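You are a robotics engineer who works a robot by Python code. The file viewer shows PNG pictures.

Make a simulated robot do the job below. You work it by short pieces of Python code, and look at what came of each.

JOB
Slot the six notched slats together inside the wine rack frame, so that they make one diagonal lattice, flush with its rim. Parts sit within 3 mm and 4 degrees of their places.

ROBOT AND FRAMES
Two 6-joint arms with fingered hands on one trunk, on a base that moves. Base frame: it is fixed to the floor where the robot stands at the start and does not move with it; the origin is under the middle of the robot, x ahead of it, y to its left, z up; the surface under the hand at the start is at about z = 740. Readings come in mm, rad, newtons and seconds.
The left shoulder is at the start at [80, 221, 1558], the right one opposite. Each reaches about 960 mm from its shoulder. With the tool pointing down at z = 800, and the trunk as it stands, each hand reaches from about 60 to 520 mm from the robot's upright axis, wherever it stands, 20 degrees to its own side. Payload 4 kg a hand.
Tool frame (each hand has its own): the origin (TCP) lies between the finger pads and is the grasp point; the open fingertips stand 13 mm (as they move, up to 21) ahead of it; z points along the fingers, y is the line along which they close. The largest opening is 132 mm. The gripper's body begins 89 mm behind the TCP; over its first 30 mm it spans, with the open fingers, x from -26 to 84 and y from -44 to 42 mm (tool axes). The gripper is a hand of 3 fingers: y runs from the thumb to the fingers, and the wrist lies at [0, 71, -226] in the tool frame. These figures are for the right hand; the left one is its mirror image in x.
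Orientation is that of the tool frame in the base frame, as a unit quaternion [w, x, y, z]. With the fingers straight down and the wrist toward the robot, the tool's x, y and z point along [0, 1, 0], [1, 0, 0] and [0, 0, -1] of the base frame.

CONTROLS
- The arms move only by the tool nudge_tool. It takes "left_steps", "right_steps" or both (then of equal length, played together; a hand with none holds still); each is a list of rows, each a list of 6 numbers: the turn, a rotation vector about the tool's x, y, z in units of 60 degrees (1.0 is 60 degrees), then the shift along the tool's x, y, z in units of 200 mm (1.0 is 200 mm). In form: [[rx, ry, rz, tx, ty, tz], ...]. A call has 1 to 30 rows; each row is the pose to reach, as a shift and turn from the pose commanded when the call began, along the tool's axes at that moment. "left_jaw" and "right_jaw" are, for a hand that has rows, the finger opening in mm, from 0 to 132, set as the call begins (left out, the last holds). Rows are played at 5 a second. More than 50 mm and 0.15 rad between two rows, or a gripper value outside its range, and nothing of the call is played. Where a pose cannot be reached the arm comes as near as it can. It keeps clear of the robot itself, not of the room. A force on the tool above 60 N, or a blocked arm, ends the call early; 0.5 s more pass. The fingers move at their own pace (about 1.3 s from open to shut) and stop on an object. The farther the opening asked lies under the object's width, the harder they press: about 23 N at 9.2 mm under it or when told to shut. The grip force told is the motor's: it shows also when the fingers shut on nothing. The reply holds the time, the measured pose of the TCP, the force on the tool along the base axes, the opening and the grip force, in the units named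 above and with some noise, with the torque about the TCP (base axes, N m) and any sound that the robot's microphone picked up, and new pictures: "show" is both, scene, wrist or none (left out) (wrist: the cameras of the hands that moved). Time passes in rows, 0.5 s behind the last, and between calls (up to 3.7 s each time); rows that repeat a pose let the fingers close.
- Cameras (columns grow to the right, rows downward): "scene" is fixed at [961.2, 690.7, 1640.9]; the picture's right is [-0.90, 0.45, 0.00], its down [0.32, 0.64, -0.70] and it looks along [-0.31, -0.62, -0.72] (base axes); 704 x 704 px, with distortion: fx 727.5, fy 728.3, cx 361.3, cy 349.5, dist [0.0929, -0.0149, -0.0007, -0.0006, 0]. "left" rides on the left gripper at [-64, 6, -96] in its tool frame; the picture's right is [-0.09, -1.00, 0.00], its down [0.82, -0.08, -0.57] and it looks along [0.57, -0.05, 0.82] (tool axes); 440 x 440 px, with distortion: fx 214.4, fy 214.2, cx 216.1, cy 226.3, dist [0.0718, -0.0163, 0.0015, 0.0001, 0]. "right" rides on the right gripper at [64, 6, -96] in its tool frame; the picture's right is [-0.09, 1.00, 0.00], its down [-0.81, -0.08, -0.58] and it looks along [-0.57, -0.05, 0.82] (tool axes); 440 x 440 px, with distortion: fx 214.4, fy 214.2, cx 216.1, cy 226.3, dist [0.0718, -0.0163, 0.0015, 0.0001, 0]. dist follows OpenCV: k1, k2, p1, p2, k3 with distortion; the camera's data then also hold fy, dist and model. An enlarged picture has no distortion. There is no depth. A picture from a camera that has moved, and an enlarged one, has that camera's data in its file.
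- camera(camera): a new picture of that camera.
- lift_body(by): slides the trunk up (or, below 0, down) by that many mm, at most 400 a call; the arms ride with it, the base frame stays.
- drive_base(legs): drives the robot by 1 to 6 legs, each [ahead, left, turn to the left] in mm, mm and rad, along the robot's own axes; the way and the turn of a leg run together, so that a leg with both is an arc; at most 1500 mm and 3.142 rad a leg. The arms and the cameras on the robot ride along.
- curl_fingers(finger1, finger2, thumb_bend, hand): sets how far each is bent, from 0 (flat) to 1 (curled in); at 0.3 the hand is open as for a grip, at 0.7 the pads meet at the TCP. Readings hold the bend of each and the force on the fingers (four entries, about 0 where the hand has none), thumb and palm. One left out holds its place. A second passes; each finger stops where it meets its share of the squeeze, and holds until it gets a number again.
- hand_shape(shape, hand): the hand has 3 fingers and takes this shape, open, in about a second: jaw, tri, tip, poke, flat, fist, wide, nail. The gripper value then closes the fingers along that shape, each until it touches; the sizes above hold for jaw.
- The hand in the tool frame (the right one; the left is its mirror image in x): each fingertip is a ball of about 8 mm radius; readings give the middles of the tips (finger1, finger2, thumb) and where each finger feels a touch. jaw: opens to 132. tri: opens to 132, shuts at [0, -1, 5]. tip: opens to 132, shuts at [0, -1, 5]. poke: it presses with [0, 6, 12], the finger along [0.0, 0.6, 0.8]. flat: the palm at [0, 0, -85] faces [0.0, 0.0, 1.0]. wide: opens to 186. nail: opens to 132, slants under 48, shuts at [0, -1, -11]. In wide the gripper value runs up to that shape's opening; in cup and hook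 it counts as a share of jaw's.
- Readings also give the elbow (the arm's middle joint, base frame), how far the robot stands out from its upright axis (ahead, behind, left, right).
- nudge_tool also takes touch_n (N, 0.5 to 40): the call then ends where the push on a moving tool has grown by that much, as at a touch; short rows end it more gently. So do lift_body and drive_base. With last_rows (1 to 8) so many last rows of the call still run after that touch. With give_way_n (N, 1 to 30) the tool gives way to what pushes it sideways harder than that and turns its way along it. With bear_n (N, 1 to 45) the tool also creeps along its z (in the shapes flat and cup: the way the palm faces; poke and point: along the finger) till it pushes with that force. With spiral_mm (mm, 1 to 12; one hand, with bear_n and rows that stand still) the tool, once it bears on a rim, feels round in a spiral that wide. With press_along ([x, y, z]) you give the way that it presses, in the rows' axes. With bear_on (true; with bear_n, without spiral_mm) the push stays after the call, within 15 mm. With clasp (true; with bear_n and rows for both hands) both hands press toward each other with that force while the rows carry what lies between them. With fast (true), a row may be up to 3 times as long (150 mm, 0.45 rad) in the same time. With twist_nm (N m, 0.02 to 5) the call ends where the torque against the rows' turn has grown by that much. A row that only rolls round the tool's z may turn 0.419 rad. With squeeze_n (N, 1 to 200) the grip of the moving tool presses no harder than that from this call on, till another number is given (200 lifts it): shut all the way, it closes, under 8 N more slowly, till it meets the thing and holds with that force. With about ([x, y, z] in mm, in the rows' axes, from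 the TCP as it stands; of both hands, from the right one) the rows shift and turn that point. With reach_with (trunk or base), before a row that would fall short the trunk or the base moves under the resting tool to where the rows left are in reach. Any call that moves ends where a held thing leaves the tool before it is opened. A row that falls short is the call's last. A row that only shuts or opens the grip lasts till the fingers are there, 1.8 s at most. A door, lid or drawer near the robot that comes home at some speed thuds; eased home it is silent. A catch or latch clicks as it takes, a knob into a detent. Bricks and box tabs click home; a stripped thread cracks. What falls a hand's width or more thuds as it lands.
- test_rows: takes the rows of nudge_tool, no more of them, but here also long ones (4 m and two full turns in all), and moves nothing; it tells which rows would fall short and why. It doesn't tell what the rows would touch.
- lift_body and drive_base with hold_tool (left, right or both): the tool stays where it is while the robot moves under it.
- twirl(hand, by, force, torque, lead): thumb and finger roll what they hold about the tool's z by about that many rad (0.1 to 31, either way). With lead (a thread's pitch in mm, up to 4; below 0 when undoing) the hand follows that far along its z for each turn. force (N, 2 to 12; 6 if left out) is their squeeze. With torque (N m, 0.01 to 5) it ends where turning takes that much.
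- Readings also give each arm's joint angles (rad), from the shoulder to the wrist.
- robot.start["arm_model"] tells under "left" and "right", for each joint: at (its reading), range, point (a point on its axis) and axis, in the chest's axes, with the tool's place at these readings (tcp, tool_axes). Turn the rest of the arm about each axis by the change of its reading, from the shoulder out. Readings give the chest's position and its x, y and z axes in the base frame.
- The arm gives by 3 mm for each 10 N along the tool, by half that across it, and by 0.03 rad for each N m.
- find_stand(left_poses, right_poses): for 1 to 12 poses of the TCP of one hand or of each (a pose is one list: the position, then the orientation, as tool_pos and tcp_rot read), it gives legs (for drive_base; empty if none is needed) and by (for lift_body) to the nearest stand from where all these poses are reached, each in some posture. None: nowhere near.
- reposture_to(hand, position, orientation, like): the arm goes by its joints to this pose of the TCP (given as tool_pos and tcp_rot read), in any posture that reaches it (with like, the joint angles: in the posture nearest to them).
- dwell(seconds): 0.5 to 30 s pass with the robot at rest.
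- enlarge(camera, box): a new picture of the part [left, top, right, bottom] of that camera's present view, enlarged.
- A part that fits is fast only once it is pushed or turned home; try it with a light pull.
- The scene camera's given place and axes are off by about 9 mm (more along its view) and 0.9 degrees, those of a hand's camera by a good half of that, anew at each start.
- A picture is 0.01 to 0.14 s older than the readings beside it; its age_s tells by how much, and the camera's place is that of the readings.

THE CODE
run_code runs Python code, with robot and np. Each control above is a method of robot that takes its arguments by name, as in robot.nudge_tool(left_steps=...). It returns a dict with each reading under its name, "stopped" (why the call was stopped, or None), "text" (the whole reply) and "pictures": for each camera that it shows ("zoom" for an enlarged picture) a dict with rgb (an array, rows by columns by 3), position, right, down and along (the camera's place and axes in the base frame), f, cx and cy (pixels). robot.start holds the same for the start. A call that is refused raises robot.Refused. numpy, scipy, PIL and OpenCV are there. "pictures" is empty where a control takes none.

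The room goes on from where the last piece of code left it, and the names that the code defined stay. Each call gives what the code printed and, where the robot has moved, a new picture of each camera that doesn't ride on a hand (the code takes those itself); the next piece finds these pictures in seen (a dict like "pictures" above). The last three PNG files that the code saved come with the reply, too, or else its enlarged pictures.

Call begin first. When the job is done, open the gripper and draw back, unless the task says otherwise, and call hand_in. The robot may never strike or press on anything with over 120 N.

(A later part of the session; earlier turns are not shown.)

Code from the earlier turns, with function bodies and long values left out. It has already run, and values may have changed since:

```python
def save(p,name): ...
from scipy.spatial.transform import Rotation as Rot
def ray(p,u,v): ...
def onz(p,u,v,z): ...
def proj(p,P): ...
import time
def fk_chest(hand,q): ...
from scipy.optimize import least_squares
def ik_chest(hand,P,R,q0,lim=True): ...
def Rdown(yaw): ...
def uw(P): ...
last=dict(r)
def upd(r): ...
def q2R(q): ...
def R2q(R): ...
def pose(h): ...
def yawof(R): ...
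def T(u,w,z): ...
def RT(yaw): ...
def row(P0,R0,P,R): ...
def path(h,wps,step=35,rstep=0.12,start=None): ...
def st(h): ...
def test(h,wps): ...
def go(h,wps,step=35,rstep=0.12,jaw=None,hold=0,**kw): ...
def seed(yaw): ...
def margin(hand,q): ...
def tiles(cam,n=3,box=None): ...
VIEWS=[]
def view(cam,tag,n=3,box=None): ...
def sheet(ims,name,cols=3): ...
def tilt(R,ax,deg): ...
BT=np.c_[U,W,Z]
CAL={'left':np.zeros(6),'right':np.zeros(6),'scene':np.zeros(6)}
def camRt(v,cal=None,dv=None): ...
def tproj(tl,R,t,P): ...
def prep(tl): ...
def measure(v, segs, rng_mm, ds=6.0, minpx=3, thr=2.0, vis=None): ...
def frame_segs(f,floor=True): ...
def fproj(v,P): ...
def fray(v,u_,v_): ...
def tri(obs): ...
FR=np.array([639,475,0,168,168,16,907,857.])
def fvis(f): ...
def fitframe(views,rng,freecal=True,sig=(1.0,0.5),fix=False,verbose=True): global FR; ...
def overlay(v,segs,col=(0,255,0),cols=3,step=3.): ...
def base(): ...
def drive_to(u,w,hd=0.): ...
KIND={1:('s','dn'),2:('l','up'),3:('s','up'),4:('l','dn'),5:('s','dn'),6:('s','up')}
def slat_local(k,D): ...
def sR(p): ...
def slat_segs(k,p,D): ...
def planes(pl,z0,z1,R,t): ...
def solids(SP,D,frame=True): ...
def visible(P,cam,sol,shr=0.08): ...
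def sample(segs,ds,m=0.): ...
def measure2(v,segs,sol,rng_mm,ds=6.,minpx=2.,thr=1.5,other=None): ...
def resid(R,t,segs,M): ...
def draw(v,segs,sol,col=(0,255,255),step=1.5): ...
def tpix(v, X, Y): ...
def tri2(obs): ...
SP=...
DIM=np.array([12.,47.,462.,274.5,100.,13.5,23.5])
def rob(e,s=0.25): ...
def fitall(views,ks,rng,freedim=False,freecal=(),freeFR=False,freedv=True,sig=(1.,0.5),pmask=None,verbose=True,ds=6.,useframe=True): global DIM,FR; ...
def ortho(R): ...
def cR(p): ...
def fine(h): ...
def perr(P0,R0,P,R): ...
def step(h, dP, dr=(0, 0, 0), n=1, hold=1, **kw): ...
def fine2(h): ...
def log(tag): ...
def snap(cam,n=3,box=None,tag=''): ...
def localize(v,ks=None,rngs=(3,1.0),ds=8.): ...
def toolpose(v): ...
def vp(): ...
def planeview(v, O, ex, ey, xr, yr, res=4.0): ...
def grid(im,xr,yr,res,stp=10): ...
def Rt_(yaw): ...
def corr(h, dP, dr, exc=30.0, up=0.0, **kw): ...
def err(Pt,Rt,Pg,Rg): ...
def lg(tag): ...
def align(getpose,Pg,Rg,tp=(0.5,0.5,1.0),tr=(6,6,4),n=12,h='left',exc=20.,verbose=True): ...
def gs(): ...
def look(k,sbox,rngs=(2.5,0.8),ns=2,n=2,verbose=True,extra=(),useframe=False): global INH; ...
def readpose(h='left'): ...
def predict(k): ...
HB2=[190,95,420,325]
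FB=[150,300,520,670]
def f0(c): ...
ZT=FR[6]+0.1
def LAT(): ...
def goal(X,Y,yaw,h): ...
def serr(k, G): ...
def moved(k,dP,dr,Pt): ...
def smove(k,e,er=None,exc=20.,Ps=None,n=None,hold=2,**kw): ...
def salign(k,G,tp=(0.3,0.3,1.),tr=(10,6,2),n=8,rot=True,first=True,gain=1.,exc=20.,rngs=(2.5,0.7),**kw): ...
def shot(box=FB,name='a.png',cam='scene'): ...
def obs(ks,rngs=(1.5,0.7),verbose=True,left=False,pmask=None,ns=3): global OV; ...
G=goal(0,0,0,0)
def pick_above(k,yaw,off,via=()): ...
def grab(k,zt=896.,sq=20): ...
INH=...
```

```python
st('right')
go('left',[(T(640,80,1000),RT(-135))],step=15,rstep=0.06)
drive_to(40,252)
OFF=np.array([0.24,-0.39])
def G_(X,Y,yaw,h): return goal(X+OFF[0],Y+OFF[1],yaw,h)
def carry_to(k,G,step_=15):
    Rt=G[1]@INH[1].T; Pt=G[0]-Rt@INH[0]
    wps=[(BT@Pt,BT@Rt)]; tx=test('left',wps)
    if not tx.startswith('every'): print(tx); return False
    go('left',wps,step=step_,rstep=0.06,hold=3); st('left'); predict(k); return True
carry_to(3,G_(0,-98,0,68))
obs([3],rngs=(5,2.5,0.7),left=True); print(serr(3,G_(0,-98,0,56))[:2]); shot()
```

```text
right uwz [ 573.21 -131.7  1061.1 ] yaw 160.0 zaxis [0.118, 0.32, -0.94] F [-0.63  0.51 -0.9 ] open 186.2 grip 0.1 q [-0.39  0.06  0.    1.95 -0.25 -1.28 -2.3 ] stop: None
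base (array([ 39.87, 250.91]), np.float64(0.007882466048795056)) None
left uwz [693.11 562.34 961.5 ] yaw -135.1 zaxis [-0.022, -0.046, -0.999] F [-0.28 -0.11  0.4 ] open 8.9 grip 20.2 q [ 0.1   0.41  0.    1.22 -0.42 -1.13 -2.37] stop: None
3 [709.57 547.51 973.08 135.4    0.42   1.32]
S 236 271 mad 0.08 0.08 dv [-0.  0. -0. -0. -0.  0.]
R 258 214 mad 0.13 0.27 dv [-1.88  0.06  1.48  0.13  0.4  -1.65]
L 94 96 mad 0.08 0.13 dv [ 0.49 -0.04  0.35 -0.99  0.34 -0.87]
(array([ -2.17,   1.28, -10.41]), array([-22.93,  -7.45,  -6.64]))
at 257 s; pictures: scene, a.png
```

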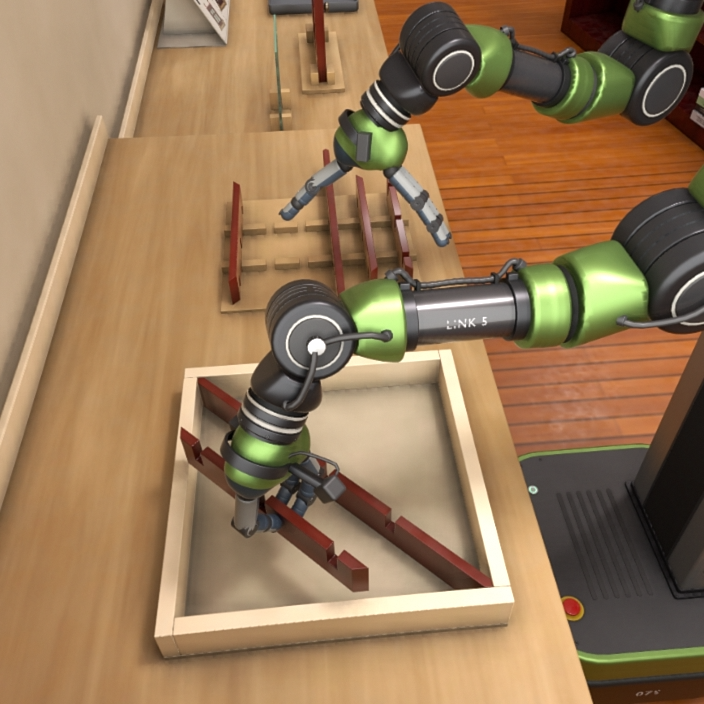

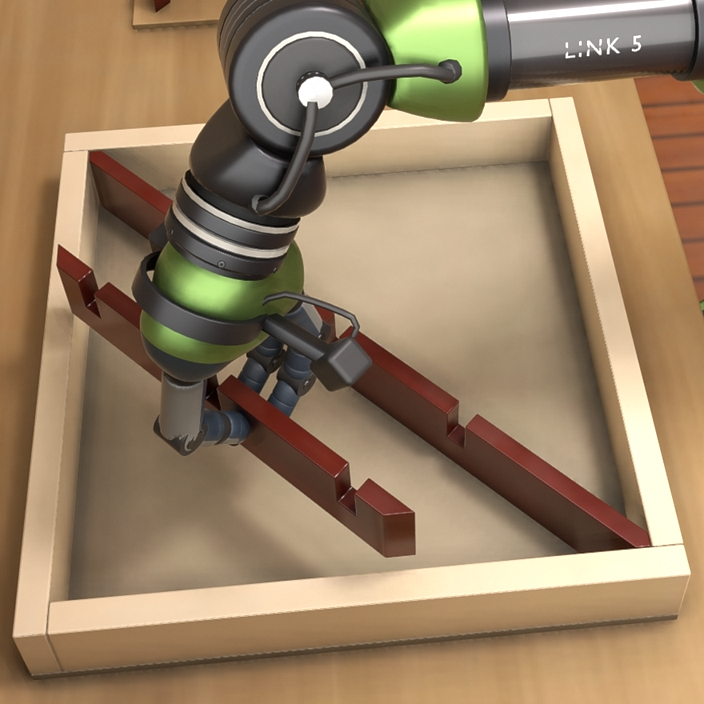

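```python
LOC={k:slat_local(k,DIM)[0] for k in KIND}
ZS=906.85; PLACED=[2]; SP[2][2]=ZS; SP[2][4:]=0
def fit2(views,masks,rng,verbose=False,ds=5.):
    ks=list(masks); sol=solids(SP,DIM)
    def allsegs(sp): return np.vstack([LOC[k]@sR(sp[k]).T+sp[k][:3] for k in ks])
    fs=np.array(frame_segs(FR,False)); oth=np.vstack([slat_segs(k,SP[k],DIM) for k in SP if k not in ks]+[np.array(frame_segs(FR))])
    sg0=allsegs(SP); owner=np.concatenate([[k]*len(LOC[k]) for k in ks])
    Ms=[measure2(v,sg0,sol,rng,ds=ds,other=oth) for v in views]
    Mf=[measure2(v,fs,sol,max(rng,1.2),ds=8.,other=sg0) for v in views]
    pm={k:np.array(masks[k],bool) for k in ks}; hv=[v for v in views if v['cam']!='scene']
    blocks=[SP[k][pm[k]] for k in ks]+[v.setdefault('dv',np.zeros(6)) for v in hv]
    x0=np.concatenate(blocks); cut=np.cumsum([len(b) for b in blocks])[:-1]
    base_={id(v):camRt(v,None,np.zeros(6)) for v in views}
    def unpack(x):
        it=iter(np.split(x,cut)); sp={}
        for k in ks: sp[k]=SP[k].copy(); sp[k][pm[k]]=next(it)
        return sp,{id(v):next(it) for v in hv}
    def fun(x,split=False):
        sp,dv=unpack(x); sg=allsegs(sp); out=[]
        for v,M,M2 in zip(views,Ms,Mf):
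            R,t=base_[id(v)]
            if id(v) in dv: d=dv[id(v)]; R=Rot.from_rotvec(d[:3]*1e-3).as_matrix()@R; t=t+d[3:]
            e=resid(R,t,sg,M) if len(M) else np.zeros(0); e2=resid(R,t,fs,M2) if len(M2) else np.zeros(0)
            if split: out.append((e,e2,M)); continue
            out.append(rob(e,max(0.2,rng/5))*0.5*np.clip(M[:,5]/10,0.3,1)); out.append(rob(e2,max(0.4,rng/5))*0.25)
        if split: return out
        return np.concatenate(out+[d/np.repeat((2.,1.5),3) for d in dv.values()]+[(x-x0)*0.02])
    s=least_squares(fun,x0,max_nfev=20,ftol=1e-5); sp,dv=unpack(s.x); res=fun(s.x,True); SP.update(sp)
    for v in hv: v['dv']=dv[id(v)].copy()
    info=[]
    for v,(e,e2,M) in zip(views,res):
        o=owner[M[:,0].astype(int)]; info.append(v['tag']+' '+' '.join('%d:%d/%.2f'%(k,(o==k).sum(),np.median(np.abs(e[o==k])) if (o==k).any() else 0) for k in ks)+' fr:%d/%.2f'%(len(e2),np.median(np.abs(e2)) if len(e2) else 0))
    if verbose: print(' | '.join(info))
    return info
def lat(k):
    # bottom middle of slat k in lattice axes, and yaw in mrad from the nearest right angle
    Rs=sR(SP[k]); Ps=SP[k][:3]+Rs@np.array([0,0,-49.3]); q=LAT().T@(Ps-np.array([FR[0],FR[1],ZS-49.3]))
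    return np.r_[q,np.radians((SP[k][3]-135-FR[2]+45)%90-45)*1e3]
def obs(ks,rngs=(1.5,0.7),verbose=True,left=False,ns=3,full=()):
    global OV,INFO
    OV=[snap('scene',ns,FB,'S'),snap('right',4,[78,76,374,298],'R')]+([snap('left',2,None,'L')] if left else [])
    for v in OV[1:]: localize(v,ks=[j for j in SP if j not in ks] or [1],rngs=(4,2))
    masks={j:([1]*6 if j in full else [1,1,0,1,0,0]) for j in PLACED}; masks.update({k:[1]*6 for k in ks})
    for rg in rngs: INFO=fit2(OV,masks,rg,verbose=verbose and rg==rngs[-1])
    if verbose:
        for j in masks: print('  slat',j,lat(j))
def G_(X,Y,yaw,h):
    o=lat(2); P,R=goal(X+o[0],Y+o[1],yaw,h+ZS-ZT); return P,R
t0=time.time(); obs([3]); print(time.time()-t0)
salign(3,G_(0,-96,0,58),tp=(1,1,3),tr=(8,7,1.5),first=False,n=8); print(INFO); shot()
```

```text
S 2:223/0.09 3:233/0.08 fr:270/0.08 | R 2:345/0.07 3:259/0.12 fr:214/0.22
  slat 2 [ 0.18 -0.47  0.    0.3 ]
  slat 3 [  2.39 -99.67  66.21   7.04]
20.54116702079773
  0 e [-2.21  3.2  -8.21] er [-22.87  -8.34  -6.94] F [-0.08, -0.01, -1.01] t 256.7
  1 e [-0.43  0.09 -0.86] er [-0.28  4.79 -5.25] F [0.11, 0.05, -0.72] t 258.0
  2 e [0.69 0.34 0.6 ] er [-3.76 -3.54  4.69] F [-0.12, 0.1, -0.68] t 259.3
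  3 e [ 0.99 -0.99 -0.14] er [ 0.91  3.56 -3.19] F [0.17, -0.56, -0.63] t 260.6
  4 e [ 0.91  0.67 -0.15] er [2.34 0.66 0.66] F [0.53, -0.07, -0.9] t 261.9
['S 2:233/0.09 3:244/0.09 fr:273/0.08', 'R 2:345/0.07 3:253/0.09 fr:205/0.19']
at 262 s; pictures: scene, a.png
```

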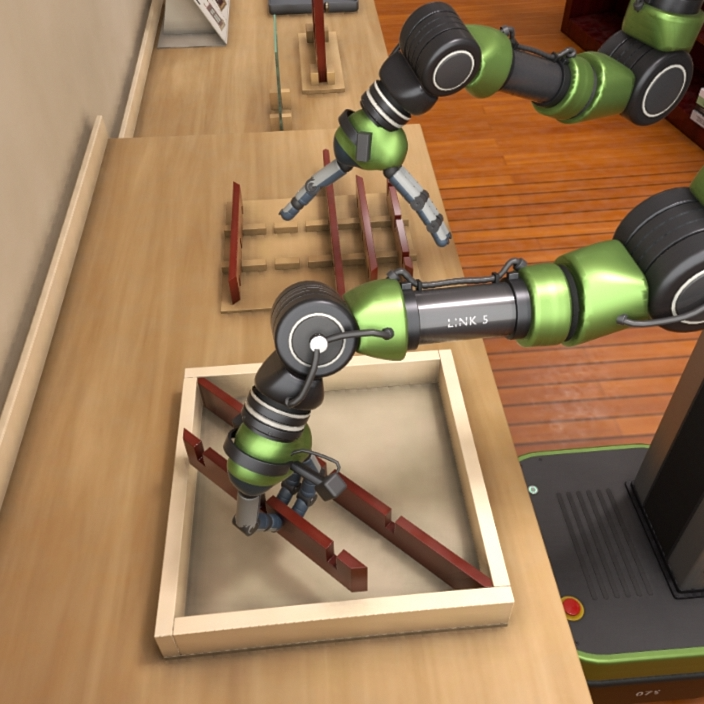

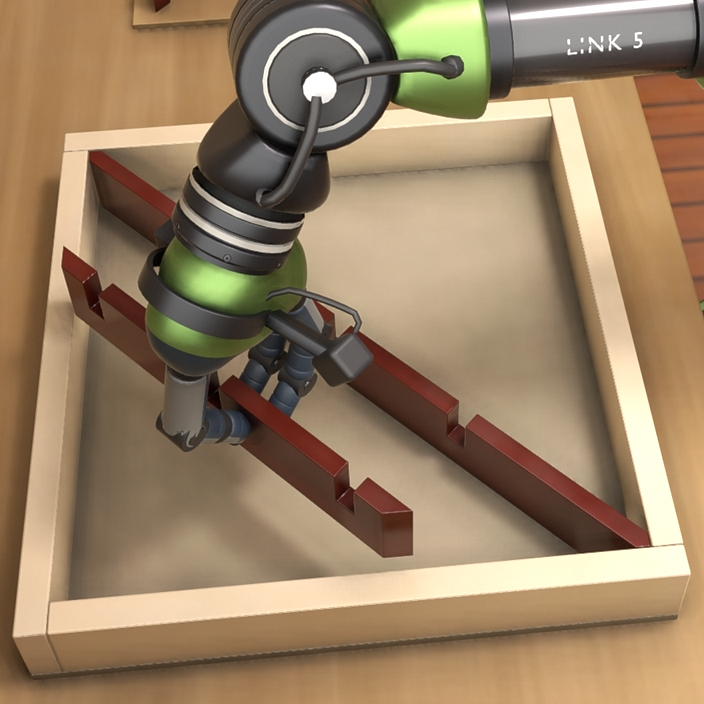

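```python
e,er,_=serr(3,G_(0,-96.5,0,3.5))
r=smove(3,e,n=16,touch_n=3); gs()
obs([3],rngs=(3,1.5,0.7))
ok=salign(3,G_(0,-100,0,1.5),tp=(0.17,0.17,1.2),rot=False,first=False,n=0)
e,er,_=serr(3,G_(0,-100,0,1.5)); smove(3,e*[0.8,0.9,0.8])
ok=salign(3,G_(0,-100,0,1.5),tp=(0.17,0.17,1.2),rot=False,n=7,gain=0.6); print(ok,INFO); shot()
```

```text
open 8.9 grip 20.1 [8.6, 9.6, 0.1, 0.0, 17.9, 0.0] [[-12.1, 11.6, 5.0], [12.0, 12.1, 5.5], [0.2, -12.6, 3.9]] [[-12.1, 6.1, 3.2], [11.5, 5.5, 3.7], [-0.4, -5.5, 3.9]] F [0.34, -0.2, -0.48] [0.0, 0.04, -0.01]
S 2:278/0.10 3:214/0.15 fr:262/0.08 | R 2:344/0.08 3:246/0.09 fr:267/0.20
  slat 2 [ 0.31 -0.48  0.    0.27]
  slat 3 [  1.16 -96.52   3.39  -1.08]
  0 e [-0.85 -3.96 -1.89] er [5.96 2.15 1.09] F [0.34, -0.2, -0.48] t 265.7
  0 e [ 0.39 -0.28 -0.18] er [6.49 1.57 1.75] F [0.07, 0.34, -1.12] t 266.5
  1 e [-0.1  -0.35 -0.2 ] er [4.89 1.46 0.24] F [-0.35, 0.15, -0.91] t 267.2
  2 e [-0.12 -0.37 -0.21] er [5.23 1.29 0.4 ] F [-0.3, -0.47, -1.04] t 267.9
  3 e [0.4  0.59 0.22] er [-0.1   1.82 -3.32] F [-0.2, -0.05, -0.78] t 268.6
  4 e [0.42 0.63 0.15] er [ 0.65  1.19 -3.49] F [-0.03, -0.48, -0.46] t 269.3
  5 e [-0.01 -0.25 -0.52] er [ 2.08  1.27 -0.17] F [0.0, -0.34, -1.21] t 270.1
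  6 e [-0.06 -0.33 -0.43] er [3.49 1.94 0.51] F [-0.11, -0.09, -0.93] t 270.8
  7 e [0.44 0.55 0.04] er [-1.2   2.92 -2.73] F [-0.11, -0.08, -0.76] t 271.5
False ['S 2:274/0.10 3:216/0.13 fr:259/0.08', 'R 2:341/0.08 3:223/0.09 fr:272/0.19']
at 272 s; pictures: scene, a.png
```

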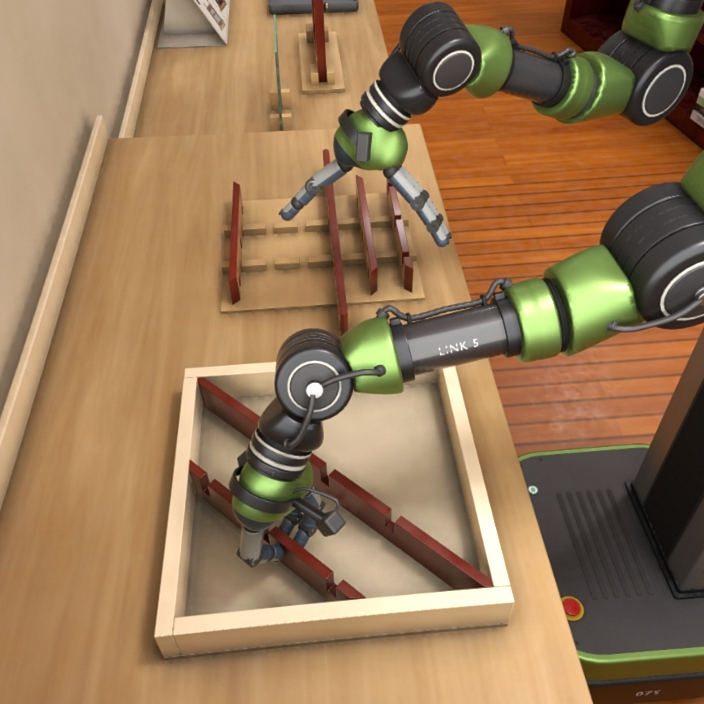

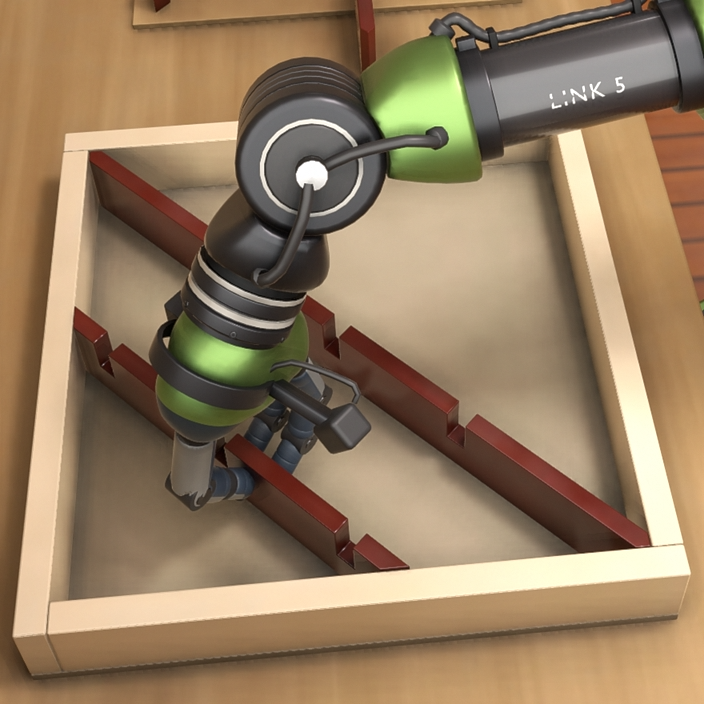

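```python
def hop(k,e,up=3.,side=(0,0),**kw):
    # small detour and back, for a fresh landing
    P0,R0=pose('left'); Pt=uw(P0); d=LAT()@np.array(e,float); s_=LAT()@np.array([side[0],side[1],up])
    rows=[row(P0,R0,P0+BT@(d+s_),R0)]*2+[row(P0,R0,P0+BT@d,R0)]*3
    r=upd(robot.nudge_tool(left_steps=rows,**kw)); moved(k,d,np.zeros(3),Pt)
    if r['stopped']: print('STOPPED',r['stopped'])
    return r
def settle(k,Gf,tol=(0.2,0.2,1.0),tyaw=2.0,n=8,side=(0,0),gain=0.5,first=False):
    rs=np.random.default_rng()
    for i in range(n+1):
        if i or first: obs([k],rngs=(2.,0.7),verbose=False)
        e,er,Ps=serr(k,Gf()); print(' ',i,'e',e,'er',er)
        if (np.abs(e)<tol).all() and abs(er[2])<tyaw: return True
        if i<n and hop(k,e*gain,up=rs.uniform(2,5),side=side)['stopped']: return False
    return False
ok=settle(3,lambda:G_(0,-100,0,1.2),tol=(0.22,0.22,0.9),n=9,side=(0,2)); print(ok,INFO); shot()
```

```text
0 e [ 0.32  0.55 -0.26] er [-1.2   2.92 -2.73]
  1 e [ 0.36  0.55 -0.47] er [-1.17  2.66 -2.73]
  2 e [ 0.37 -1.19  1.16] er [-2.    0.06  1.31]
  3 e [-0.2  -0.64  0.7 ] er [0.12 3.61 0.51]
  4 e [-0.38 -0.14 -0.02] er [-0.56  5.03 -3.46]
  5 e [-1.16  0.29 -0.71] er [ -5.28   6.75 -12.63]
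  6 e [ 0.61 -0.01  0.47] er [-0.8   5.14 -0.82]
  7 e [ 1.03 -0.15  0.19] er [-0.42  5.7  -0.76]
  8 e [-0.48  0.29 -0.56] er [-3.18  6.48 -7.89]
  9 e [-0.58  0.3  -0.32] er [-4.99  6.35 -8.51]
False ['S 2:275/0.10 3:215/0.14 fr:260/0.09', 'R 2:341/0.08 3:229/0.09 fr:272/0.21']
at 282 s; pictures: scene, a.png
```

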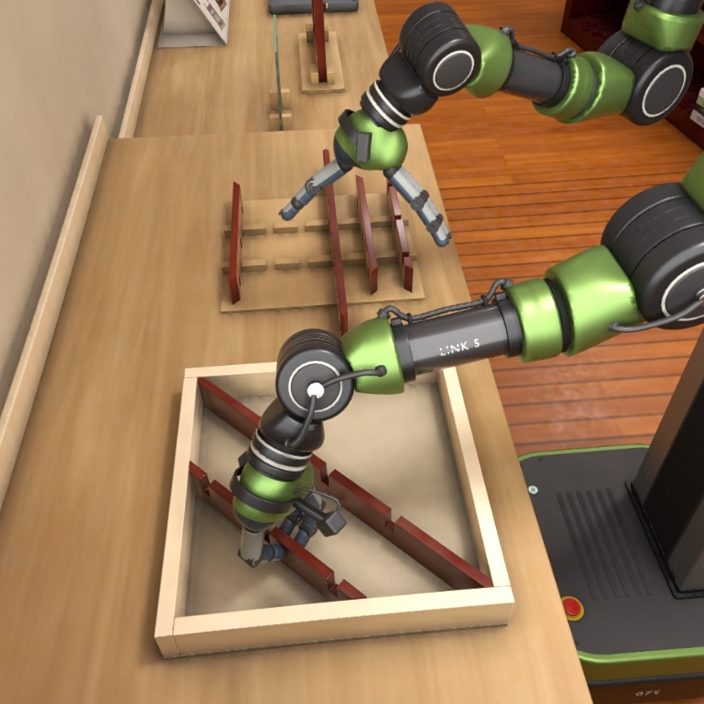

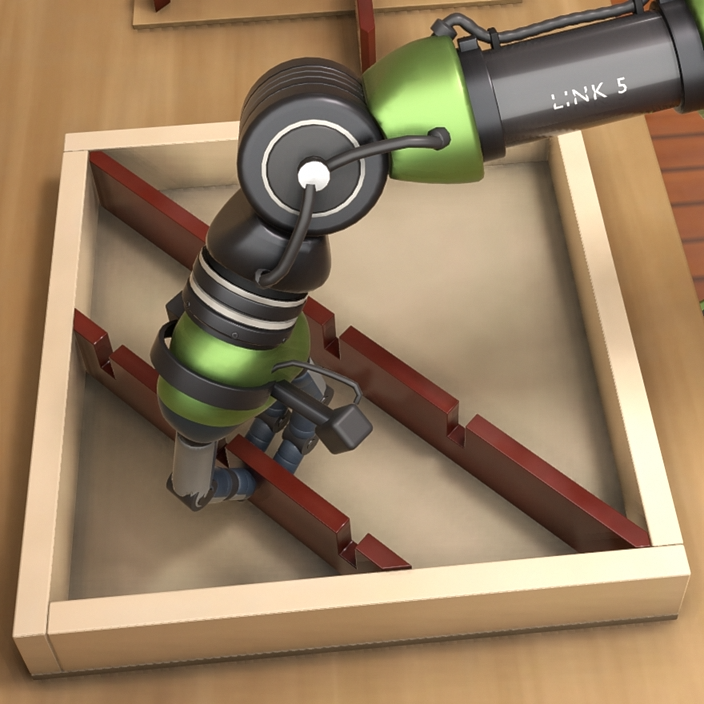

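```python
def slat_edges(k,D):
    t,H,L,Ls,d,nw,nd=D[:7]; h=t/2; kind,nt=KIND[k]
    Rr=[(L/2-h,-h),(L/2,0),(L/2-h,h)] if kind=='l' else [(Ls/2-t,-h),(Ls/2,h)]
    Ll=[(-x,y) for x,y in Rr[::-1]]; full=Rr+Ll
    xs=[-d-nw/2,-d+nw/2,-nw/2,nw/2,d-nw/2,d+nw/2]
    teeth=[[(xs[0],-h),(xs[0],h)]+Ll]+[[(b,-h),(b,h),(a,h),(a,-h)] for a,b in ((xs[1],xs[2]),(xs[3],xs[4]))]+[Rr+[(xs[5],h),(xs[5],-h)]]
    zs,zn,zb,sg=(-H,0,-nd,1) if nt=='up' else (0,-H,-H+nd,-1)
    E=[]
    def nrm(a,b): n=np.array([b[1]-a[1],a[0]-b[0],0.]); return n/np.hypot(n[0],n[1])
    def loop(pl,z,nz):
        for a,b in zip(pl,pl[1:]+pl[:1]): E.append(((*a,z),(*b,z),nrm(a,b),(0,0,nz)))
    loop(full,zs,-sg)
    for pl in teeth: loop(pl,zn,sg)
    for p_,a,b in zip(full[-1:]+full[:-1],full,full[1:]+full[:1]): E.append(((*a,zs),(*a,zn),nrm(p_,a),nrm(a,b)))
    for i,x in enumerate(xs):
        for y in (-1,1): E.append(((x,y*h,zn),(x,y*h,zb),(0,y,0),(1 if i%2==0 else -1,0,0)))
    for a,b in zip(xs[::2],xs[1::2]):
        for y in (-1,1): E.append(((a,y*h,zb),(b,y*h,zb),(0,y,0),(0,0,sg)))
    return np.array(E,float)
def frame_edges(f):
    cu,cw,ang,a,b,tw,zt,zf=f; E=[]; m=4
    for aa,bb,s in ((a+tw,b+tw,1),(a,b,-1)):
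        for sx in (-1,1):
            E.append(((sx*aa,-bb+m,0),(sx*aa,bb-m,0),(sx*s,0,0),(0,0,1))); E.append(((-aa+m,sx*bb,0),(aa-m,sx*bb,0),(0,sx*s,0),(0,0,1)))
    for sx in (-1,1):
        for sy in (-1,1): E.append(((sx*(a+tw),sy*(b+tw),-2),(sx*(a+tw),sy*(b+tw),-46),(sx,0,0),(0,sy,0)))
    return xf(np.array(E,float),np.array([cu,cw,zt,ang,0,0]))
def xf(E,p):
    E=E@sR(p).T; E[:,:2]+=p[:3]; return E
def apparent(E,rb,cam):
    # where each rounded edge shows from cam; returns segments and outline flag
    A,B,n1,n2=E[:,0],E[:,1],E[:,2],E[:,3]; e=B-A; e=e/np.linalg.norm(e,axis=1)[:,None]
    s=n1+n2; off=-s/(1+(n1*n2).sum(1))[:,None]; vw=cam-A
    sil=((vw*n1).sum(1)*(vw*n2).sum(1))<0
    m=np.cross(vw,e); m/=np.linalg.norm(m,axis=1)[:,None]; m*=np.sign((m*s).sum(1))[:,None]
    o=(off+np.where(sil[:,None],m,s/np.linalg.norm(s,axis=1)[:,None]))*np.reshape(rb,(-1,1))
    return np.stack([A+o,B+o],1),sil
def measure3(v,E,rb,sol,rng,ds,other=None):
    R,t=camRt(v); sg,sil=apparent(E,rb,t); M=measure2(v,sg,sol,rng,ds=ds,other=other); return M,sil[M[:,0].astype(int)]
_vis0=visible
def visible(P,cam,sol,shr=0.65): return _vis0(P,cam,sol,shr)
OBJ={}
for k in range(1,7): OBJ['h%d'%k]=SP[k].copy()
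OBJ['h2']=np.array([710.11,-25.75,904.98,89.95,0,0]); OBJ['h3']=np.array([655.93,-36.82,905.19,89.94,0,0])
for v in VIEWS: v['objs']={k:'h%d'%k for k in range(1,7)}
OBJ['f2']=SP[2].copy(); OBJ['e3']=SP[3].copy()
EV=[snap('scene',3,FB,'S3'),snap('right',4,[78,76,374,298],'R3'),snap('left',3,None,'L3')]
for v in EV:
    v['objs']={1:'h1',2:'f2',3:'e3',4:'h4',5:'h5',6:'h6'}
for v in EV[1:]: localize(v,rngs=(4,2))
for k in OBJ: OBJ[k][2]+=0.2
DT=np.array([12,50,464.5,276.6,100,13.1,25.4]); RBS=np.array([0.7,1.2]); FT=FR.copy(); FT[6]+=0.3; FT[5]=18.4; FT[3:5]-=0.2
def gfit(views,masks,rng,free=(),ds=10.,wn=0.25,verbose=True):
    global DT,RBS,FT,FR
    FR=FT; data=[]
    for v in views:
        sp={k:OBJ[n] for k,n in v['objs'].items()}; sol=solids(sp,DT)
        Es=[xf(slat_edges(k,DT),sp[k]) for k in sp]; E=np.vstack(Es+[frame_edges(FT)]); isf=np.arange(len(E))>=len(E)-12
        M,sil=measure3(v,E,np.where(isf,RBS[1],RBS[0]),sol,rng,ds,other=np.array(frame_segs(FT)[8:]))
        fr=isf[M[:,0].astype(int)]
        data.append((M,sil,isf,fr,np.where(sil,1,np.where(fr,wn*0.5,wn))*np.clip(M[:,5]/10,0.3,1)*0.5))
    names=list(masks); pm={n:np.array(masks[n],bool) for n in names}; hv=[v for v in views if v['cam']!='scene']
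    cams=[c for c in ('left','right','scene') if c in free]
    blocks=[OBJ[n][pm[n]] for n in names]+[DT if 'dim' in free else np.zeros(0),RBS if 'rb' in free else np.zeros(0),FT[:7] if 'fr' in free else np.zeros(0)]+[CAL[c] for c in cams]+[v.setdefault('dv',np.zeros(6)) for v in hv]
    x0=np.concatenate(blocks); cut=np.cumsum([len(b) for b in blocks])[:-1]
    def unpack(x):
        it=iter(np.split(x,cut)); ob=dict(OBJ)
        for n in names: ob[n]=OBJ[n].copy(); ob[n][pm[n]]=next(it)
        D=next(it); D=D if len(D) else DT; rb=next(it); rb=rb if len(rb) else RBS; f=next(it); f=np.r_[f,f[6]-50] if len(f) else FT
        cal=dict(CAL); cal.update({c:next(it) for c in cams}); return ob,D,rb,f,cal,{id(v):next(it) for v in hv}
    cache={}
    def fun(x,split=False):
        ob,D,rb,f,cal,dv=unpack(x); key=D.tobytes()
        if key not in cache: cache[key]={k:slat_edges(k,D) for k in KIND}
        Eo={}; fe=frame_edges(f); out=[]
        for v,(M,sil,isf,fr,w) in zip(views,data):
            for k,n in v['objs'].items():
                if n not in Eo: Eo[n]=xf(cache[key][k],ob[n])
            E=np.vstack([Eo[n] for n in v['objs'].values()]+[fe]); R,t=camRt(v,cal[v['cam']],dv.get(id(v),np.zeros(6)))
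            e=resid(R,t,apparent(E,np.where(isf,rb[1],rb[0]),t)[0],M)
            out.append(e if split else rob(e,max(0.15,rng/6))*w)
        if split: return out
        return np.concatenate(out+[d/np.repeat((1.,0.7),3) for d in dv.values()]+[cal[c]/np.array([15,15,15,8,8,8]) for c in cams]+[(x-x0)*0.02])
    s=least_squares(fun,x0,max_nfev=20,ftol=1e-5); res=fun(s.x,True); ob,D,rb,f,cal,dv=unpack(s.x)
    OBJ.update(ob); DT=D.copy(); RBS=rb.copy(); FT=f.copy(); FR=FT; CAL.update(cal)
    for v in hv: v['dv']=dv[id(v)].copy()
    if verbose:
        for n in names: print(n,OBJ[n])
        print('DT',DT,'RB',RBS,'FT',FT,{c:CAL[c] for c in cams})
        md=lambda a: np.median(np.abs(a)) if len(a) else 0
        for v,e,(M,sil,isf,fr,w) in zip(views,res,data): print(v['tag'],'slat sil %d/%.3f in %.3f | frame sil %d/%.3f in %.3f'%((sil&~fr).sum(),md(e[sil&~fr]),md(e[~sil&~fr]),(sil&fr).sum(),md(e[sil&fr]),md(e[~sil&fr])),v.get('dv'))
    return res,data
masks={n:[1,1,1,1,0,0] for n in OBJ}; masks['e3']=[1]*6
t0=time.time()
gfit(VIEWS+EV,masks,0.9,free=('dim','rb','fr','left','right','scene'),verbose=False,ds=12)
res,data=gfit(VIEWS+EV,masks,0.6,free=('dim','rb','fr','left','right','scene'),ds=8); print(time.time()-t0); shot()
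```

```text
h1 [765.03 -25.97 905.34 -90.05   0.     0.  ]
h2 [710.03 -26.   905.44  89.94   0.     0.  ]
h3 [655.82 -37.01 905.75  89.93   0.     0.  ]
h4 [600.15 -25.87 905.47  89.94   0.     0.  ]
h5 [545.26 -25.82 905.38 -90.07   0.     0.  ]
h6 [490.31 -25.76 905.49  89.93   0.     0.  ]
f2 [640.6  474.44 907.39 134.97   0.     0.  ]
e3 [711.42 545.64 908.91 135.43  -0.37   0.47]
DT [ 11.75  49.23 463.75 276.01  99.96  13.47  25.34] RB [0.29 0.82] FT [640.65 473.76  -0.05 164.98 164.99  17.67 907.47 857.47] {'left': array([-0.97, -5.17,  3.22,  3.48,  2.05,  8.73]), 'right': array([ -5.5 , -11.61,  -4.14,   0.82,  -4.05,  -6.71]), 'scene': array([ 0.9 , -5.97,  6.85,  4.51,  0.49, 11.26])}
frame0 slat sil 237/0.065 in 0.114 | frame sil 88/0.021 in 0.714 [ 0.49 -0.67 -0.45  0.13  0.48 -0.09]
frame1 slat sil 17/0.134 in 0.462 | frame sil 100/0.020 in 0.567 [ 0.17  0.73 -0.72 -0.41 -0.33 -0.84]
frame2 slat sil 311/0.084 in 0.226 | frame sil 64/0.023 in 0.709 [ 0.11  0.18  1.35  0.22 -0.11  0.22]
frame3 slat sil 30/0.047 in 0.162 | frame sil 115/0.014 in 0.201 [ 0.28  0.26  0.63 -0.01 -0.03 -0.47]
frame4 slat sil 81/0.055 in 0.225 | frame sil 37/0.016 in 0.307 [-0.2   0.01 -0.13  0.37 -1.09  0.84]
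frame5 slat sil 60/0.091 in 0.303 | frame sil 83/0.022 in 0.377 [-1.   -0.43 -0.63  0.43  0.23  0.63]
scene0 slat sil 30/0.090 in 0.096 | frame sil 132/0.026 in 0.339 [-0. -0.  0.  0. -0.  0.]
hold0 slat sil 609/0.072 in 0.159 | frame sil 0/0.000 in 0.000 [-0.96 -0.11  0.99  0.37  0.02 -0.49]
hold1 slat sil 638/0.085 in 0.226 | frame sil 0/0.000 in 0.000 [ 0.46 -0.14 -1.14 -0.07  0.47  0.29]
hold2 slat sil 734/0.064 in 0.249 | frame sil 0/0.000 in 0.000 [-0.65 -0.15  0.11 -0.47  0.49 -1.33]
hold3 slat sil 642/0.061 in 0.206 | frame sil 0/0.000 in 0.000 [ 0.62 -0.55  0.27 -0.04 -0.23  0.44]
hold4 slat sil 645/0.064 in 0.233 | frame sil 0/0.000 in 0.000 [-1.1   0.58  0.13 -0.16 -0.54  0.97]
scene1 slat sil 587/0.097 in 0.178 | frame sil 25/0.037 in 0.000 [ 0.  0. -0. -0.  0. -0.]
S3 slat sil 232/0.041 in 0.214 | frame sil 137/0.025 in 0.403 None
R3 slat sil 272/0.056 in 0.152 | frame sil 150/0.027 in 0.128 [ 0.   -0.05 -0.03 -0.03 -0.05  0.  ]
L3 slat sil 108/0.086 in 0.412 | frame sil 38/0.043 in 0.116 [ 0.97 -0.41  0.12 -0.27  0.75 -0.09]
45.62012481689453
at 282 s; pictures: a.png
```

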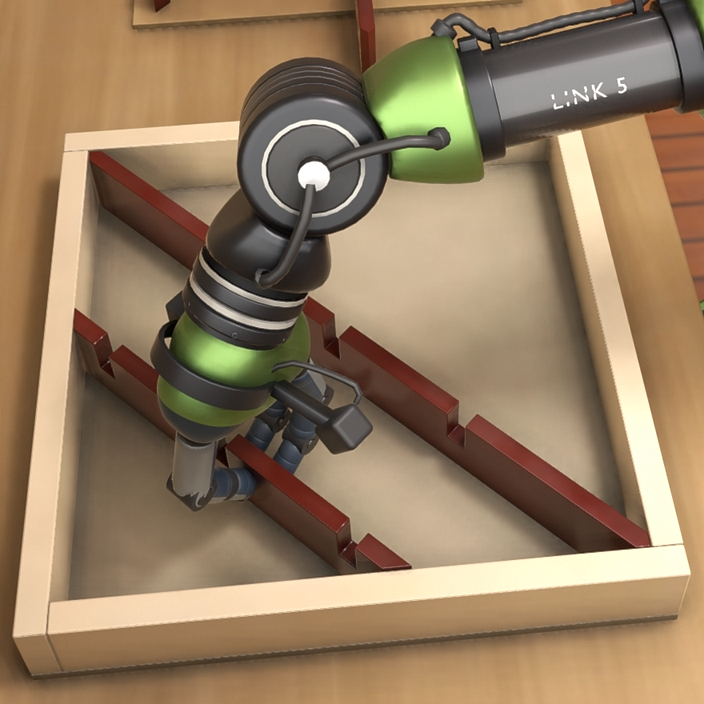

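```python
for v,e,(M,sil,isf,fr,w) in zip(VIEWS+EV,res,data):
    if v['tag'] not in ('S3','R3','scene1','hold1','hold4','hold3'): continue
    E=np.vstack([xf(slat_edges(k,DT),OBJ[n]) for k,n in v['objs'].items()]+[frame_edges(FT)]); R,t=camRt(v); i=M[:,0].astype(int)
    D=np.c_[M[:,1],M[:,2],np.ones(len(M))]@R.T; n=np.cross(D,E[i,1]-E[i,0]); s=E[i,2]+E[i,3]; out=-e*np.sign((n*s).sum(1))  # + : seen outside the model
    nz=E[i,3,2]; o=[]
    for nm,m in (('top',nz>0.5),('bot',nz<-0.5),('vert',np.abs(nz)<0.5)):
        m=m&sil&~fr
        if m.sum()>3: o.append('%s n%d %.2f+-%.2f'%(nm,m.sum(),np.median(out[m]),np.median(np.abs(out[m]-np.median(out[m])))))
    print(v['tag'],o)
DIM=DT.copy(); FR=FT.copy()
for k,n in EV[0]['objs'].items(): SP[k]=OBJ[n].copy()
ZS=SP[2][2]; ZT=ZS
LE={k:slat_edges(k,DIM) for k in KIND}
def fit2(views,masks,rng,verbose=False,ds=5.,wn=0.2):
    ks=list(masks); sol=solids(SP,DIM); fe=frame_edges(FR)
    def alle(sp): return np.vstack([xf(LE[k],sp[k]) for k in ks]+[fe])
    owner=np.concatenate([[k]*len(LE[k]) for k in ks]+[[0]*len(fe)]); rb=np.where(owner==0,RBS[1],RBS[0])
    oth=np.vstack([slat_segs(k,SP[k],DIM) for k in SP if k not in ks]+[np.array(frame_segs(FR)[8:])]); E0=alle(SP); data=[]
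    for v in views:
        M,sil=measure3(v,E0,rb,sol,rng,ds,other=oth); i=M[:,0].astype(int); o=owner[i]
        w=np.where(sil,1,np.where(o==0,wn*0.4,wn))*np.clip(M[:,5]/10,0.3,1)*0.5*np.where(E0[i,3,2]<-0.5,0.5,1)
        data.append((M,sil,o,w))
    pm={k:np.array(masks[k],bool) for k in ks}; hv=[v for v in views if v['cam']!='scene']
    blocks=[SP[k][pm[k]] for k in ks]+[v.setdefault('dv',np.zeros(6)) for v in hv]
    x0=np.concatenate(blocks); cut=np.cumsum([len(b) for b in blocks])[:-1]
    base_={id(v):camRt(v,None,np.zeros(6)) for v in views}
    def unpack(x):
        it=iter(np.split(x,cut)); sp={}
        for k in ks: sp[k]=SP[k].copy(); sp[k][pm[k]]=next(it)
        return sp,{id(v):next(it) for v in hv}
    def fun(x,split=False):
        sp,dv=unpack(x); E=alle(sp); out=[]
        for v,(M,sil,o,w) in zip(views,data):
            R,t=base_[id(v)]
            if id(v) in dv: d=dv[id(v)]; R=Rot.from_rotvec(d[:3]*1e-3).as_matrix()@R; t=t+d[3:]
            e=resid(R,t,apparent(E,rb,t)[0],M); out.append(e if split else rob(e,max(0.15,rng/5))*w)
        if split: return out
        return np.concatenate(out+[d/np.repeat((2.,1.5),3) for d in dv.values()]+[(x-x0)*0.02])
    s=least_squares(fun,x0,max_nfev=20,ftol=1e-5); sp,dv=unpack(s.x); res_=fun(s.x,True); SP.update(sp)
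    for v in hv: v['dv']=dv[id(v)].copy()
    info=[v['tag']+' '+' '.join('%d:%d/%.2f'%(k,((o==k)&sil).sum(),np.median(np.abs(e[(o==k)&sil])) if ((o==k)&sil).any() else 0) for k in ks+[0]) for v,e,(M,sil,o,w) in zip(views,res_,data)]
    if verbose: print(' | '.join(info))
    return info
obs([3]); obs([3],left=True,full=(2,)); print(SP[2],SP[3]); shot()
```

```text
hold1 ['top n280 -0.02+-0.06', 'bot n170 -0.02+-0.08', 'vert n188 -0.05+-0.14']
hold3 ['top n275 -0.02+-0.03', 'bot n190 -0.00+-0.07', 'vert n177 -0.01+-0.12']
hold4 ['top n313 0.01+-0.05', 'bot n195 0.03+-0.06', 'vert n137 -0.09+-0.08']
scene1 ['top n270 0.04+-0.07', 'bot n182 -0.04+-0.16', 'vert n135 0.04+-0.06']
S3 ['top n80 -0.01+-0.02', 'bot n65 0.01+-0.06', 'vert n87 -0.04+-0.06']
R3 ['top n96 0.03+-0.05', 'bot n74 0.03+-0.02', 'vert n102 -0.03+-0.10']
S 2:164/0.04 3:119/0.07 0:225/0.03 | R 2:206/0.05 3:144/0.07 0:242/0.03
  slat 2 [ 0.54 -0.46  0.    0.43]
  slat 3 [   1.18 -100.4     1.54    8.27]
S 2:163/0.02 3:119/0.06 0:226/0.03 | R 2:205/0.03 3:141/0.07 0:242/0.02 | L 2:64/0.04 3:72/0.12 0:56/0.01
  slat 2 [ 0.56 -0.4  -0.    0.35]
  slat 3 [   1.17 -100.4     1.55    8.32]
[640.6  474.48 907.39 134.97  -0.01   0.08] [711.42 545.63 908.94 135.43  -0.36   0.54]
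at 282 s; pictures: a.png
```

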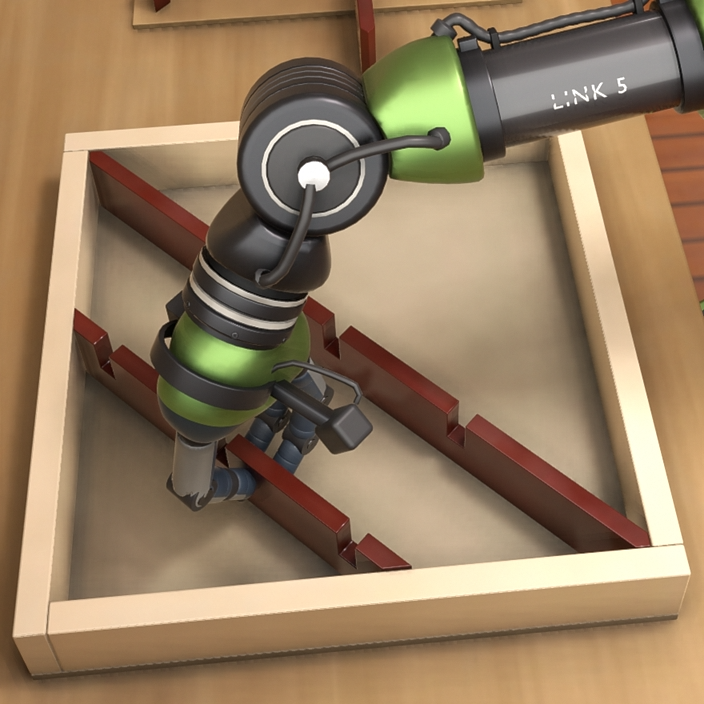

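```python
def G_(X,Y,yaw,h): return goal(X,Y,yaw,h)
def settle(k,Gf,tol=(0.22,0.22,1.0),tyaw=2.0,n=12,first=False,g0=0.8,gmin=0.3,tmax=280):
    t0=time.time(); rs=np.random.default_rng(); prev=None
    for i in range(n+1):
        if i or first: obs([k],rngs=(2.,0.7),verbose=False)
        e,er,Ps=serr(k,Gf()); print(' ',i,'e',e,'er',er)
        if (np.abs(e)<tol).all() and abs(er[2])<tyaw: return True
        if i==n or time.time()-t0>tmax: return False
        g=max(gmin,g0/(1+i*0.5)) if np.abs(e).max()<1.3 else 0.8
        if prev is not None and np.abs(e-prev).max()<0.12: r=hop(k,e*g,up=rs.uniform(1.5,3))
        else: r=smove(k,e*g)
        prev=e
        if r['stopped']: return False
ok=settle(3,lambda:G_(0,-100,0,1.3)); print(ok,INFO); shot()
```

```text
0 e [-1.17  0.4  -0.25] er [-9.37  6.31 -8.35]
  1 e [-0.42  0.57  0.51] er [-6.56  5.85 -2.79]
  2 e [ 0.13  0.42 -0.15] er [-4.33  7.75 -0.01]
  3 e [0.38 0.13 0.31] er [-3.2   8.13 -0.6 ]
  4 e [-0.27 -0.3   0.08] er [-4.07  9.49 -2.04]
  5 e [-0.25 -0.39  0.11] er [-3.88  9.31 -1.91]
  6 e [-1.03 -0.99 -0.43] er [-3.04  9.72 -1.58]
  7 e [ 0.01 -0.59  0.04] er [-3.22  9.62 -1.75]
  8 e [ 0.06 -0.54 -0.04] er [-3.47  9.66 -1.8 ]
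  9 e [ 0.16 -0.38 -0.25] er [-3.75  9.85 -1.78]
  10 e [ 0.2  -0.32 -0.29] er [-3.94  9.72 -1.86]
  11 e [-0.47 -0.7  -0.55] er [-2.77  9.84 -1.74]
  12 e [0.16 0.07 0.37] er [-4.09  7.81 -2.22]
False ['S 2:166/0.02 3:116/0.06 0:222/0.03', 'R 2:205/0.03 3:141/0.07 0:237/0.03']
at 292 s; pictures: scene, a.png
```

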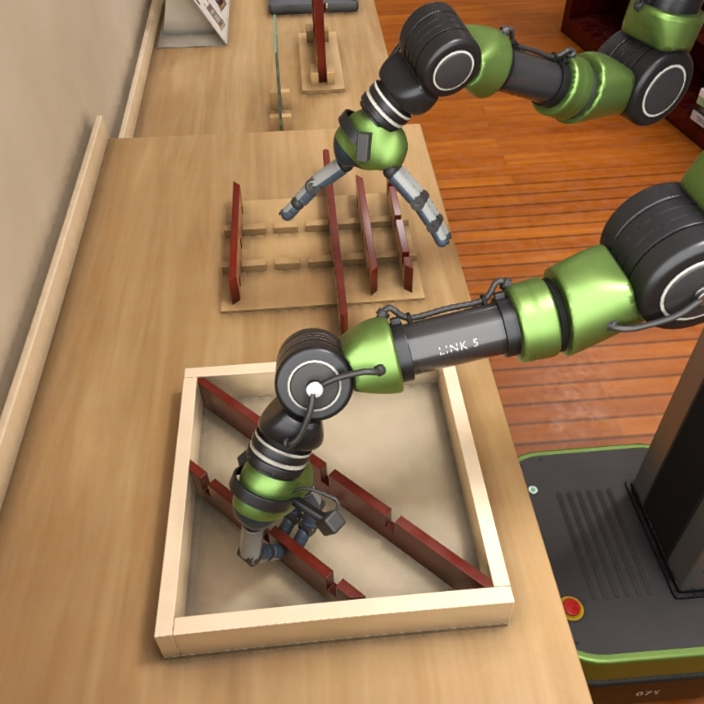

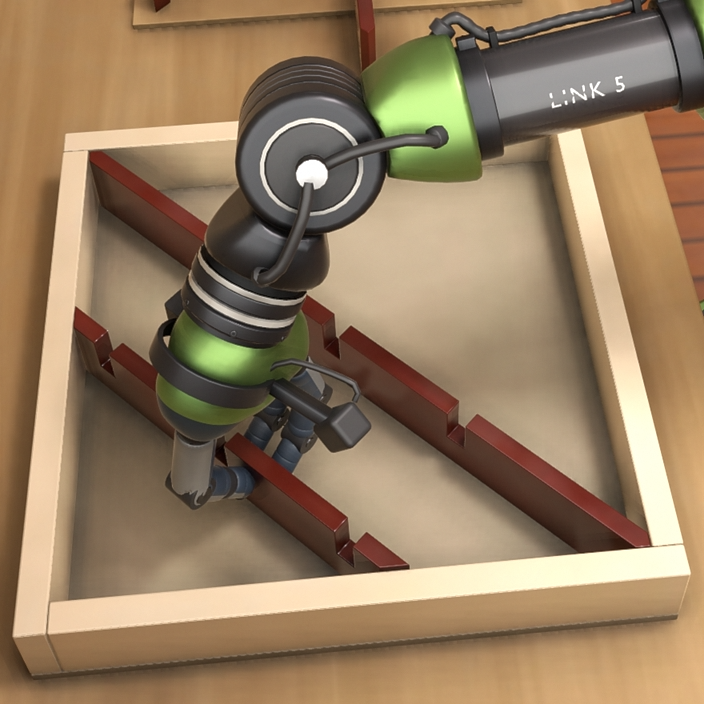

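```python
r=step('left',(0,0,0),hold=8,left_jaw=26); gs()
SP[3][2]=ZS; SP[3][4:]=0
obs([3],rngs=(2.5,0.7)); print(SP[3]); shot()
```

```text
open 26.5 grip 0.2 [0.1, 0.0, 0.0, 0.0, 0.0, 0.1] [[-11.9, 20.4, 5.2], [12.3, 21.2, 5.7], [-0.4, -22.3, 4.2]] [[-11.1, 6.0, 4.4], [11.4, 6.2, 3.8], [0.4, -6.1, 3.4]] F [0.13, 0.01, -0.2] [0.01, 0.02, 0.01]
S 2:165/0.02 3:129/0.05 0:218/0.03 | R 2:205/0.03 3:163/0.07 0:236/0.02
  slat 2 [ 0.56 -0.4  -0.    0.4 ]
  slat 3 [  -0.41 -100.27   -0.05   -3.58]
[711.95 544.34 907.34 134.75  -0.01   0.07]
at 295 s; pictures: scene, a.png
```

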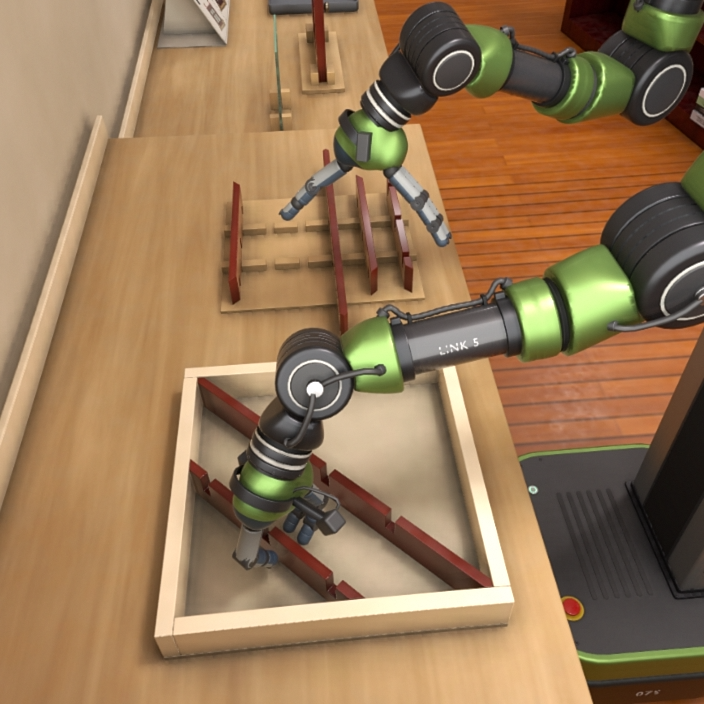

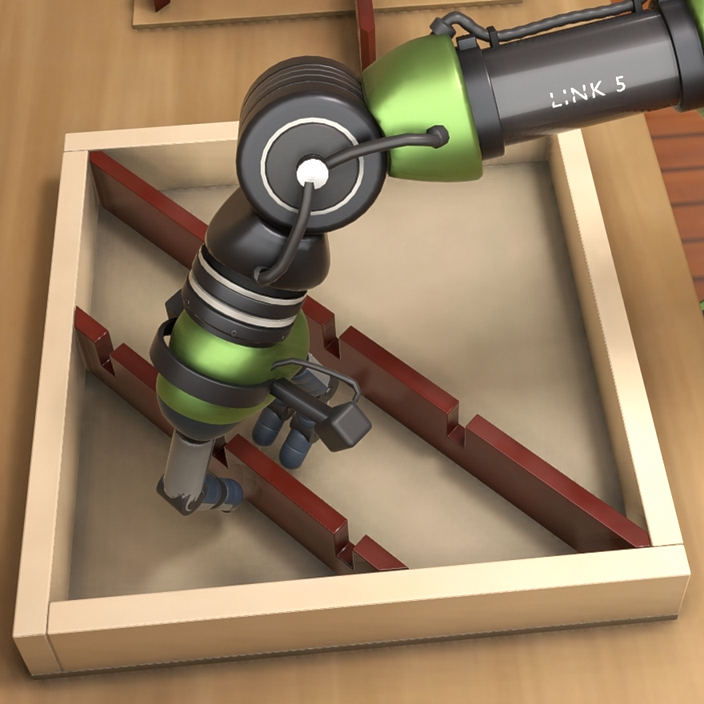

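```python
def touchdown(k,G,tol=(0.2,0.2),tyaw=2.0,n=10,press=0.8,tmax=270,g0=0.8,gmin=0.3,up=3.):
    # slat k is gripped and stands on the panel; lift, shift and set down until it lands well
    t0=time.time()
    for i in range(n+1):
        obs([k],rngs=(2.,0.7),verbose=False); e,er,Ps=serr(k,G); F=last.get('left_mean force',[0,0,0])
        print(' ',i,'e',e,'er',er,'Fz',F[2])
        if (np.abs(e[:2])<tol).all() and abs(er[2])<tyaw and e[2]>-0.25 and abs(er[1])<2.5: return True
        if i==n or time.time()-t0>tmax: return False
        g=max(gmin,g0/(1+i*0.5)); dz=float(np.clip(min(e[2],0)*0.8+(F[2]-press)*0.25,-1.2,0.8))
        P0,R0=pose('left'); d=LAT()@np.array([e[0]*g,e[1]*g,dz])
        rows=[row(P0,R0,P0+[0,0,up],R0)]+[row(P0,R0,P0+BT@d+[0,0,up],R0)]*2+[row(P0,R0,P0+BT@d+[0,0,up/2],R0)]+[row(P0,R0,P0+BT@d,R0)]*5
        r=upd(robot.nudge_tool(left_steps=rows))
        if r['stopped']: print(r['stopped']); return False
r=step('left',(0,0,-1),hold=10,left_jaw=0,squeeze_n=10); gs()
ok=touchdown(3,G_(0,-100,0,0)); print(ok,INFO); shot()
```

```text
open 9.0 grip 9.8 [4.1, 4.3, 0.1, 0.0, 8.4, 0.1] [[-12.3, 12.8, 4.7], [12.1, 13.2, 4.7], [0.2, -12.1, 3.4]] [[-11.8, 7.1, 5.1], [10.3, 7.1, 5.1], [0.1, -5.1, 3.5]] F [0.0, -0.24, 0.11] [0.02, 0.0, 0.01]
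  0 e [ 0.44  0.85 -0.12] er [33.84  0.3   2.31] Fz 0.11
  1 e [-0.22  0.4  -0.15] er [39.22  0.4  -0.33] Fz 1.78
  2 e [ 0.18 -0.67 -0.01] er [12.48  0.25  3.85] Fz 0.28
  3 e [ 0.   -0.11  0.03] er [3.41 0.34 5.34] Fz 0.56
  4 e [ 0.05  0.54 -0.04] er [18.25  0.33  1.65] Fz 0.85
  5 e [ 0.26 -1.13  0.04] er [ 1.91  0.32 12.46] Fz 0.19
  6 e [-0.38  0.01  0.06] er [-0.6   0.37  2.53] Fz 1.01
  7 e [ 0.33 -0.67  0.02] er [ 6.05  0.34 11.45] Fz -0.39
  8 e [0.45 0.46 0.06] er [-1.58  0.22  4.68] Fz 0.81
  9 e [-1.19  0.28  0.06] er [-1.58  0.24 -6.5 ] Fz 1.32
  10 e [0.29 0.14 0.05] er [-0.83  0.38  6.29] Fz 0.58
False ['S 2:165/0.02 3:121/0.06 0:218/0.03', 'R 2:205/0.03 3:152/0.08 0:239/0.02']
at 316 s; pictures: scene, a.png
```

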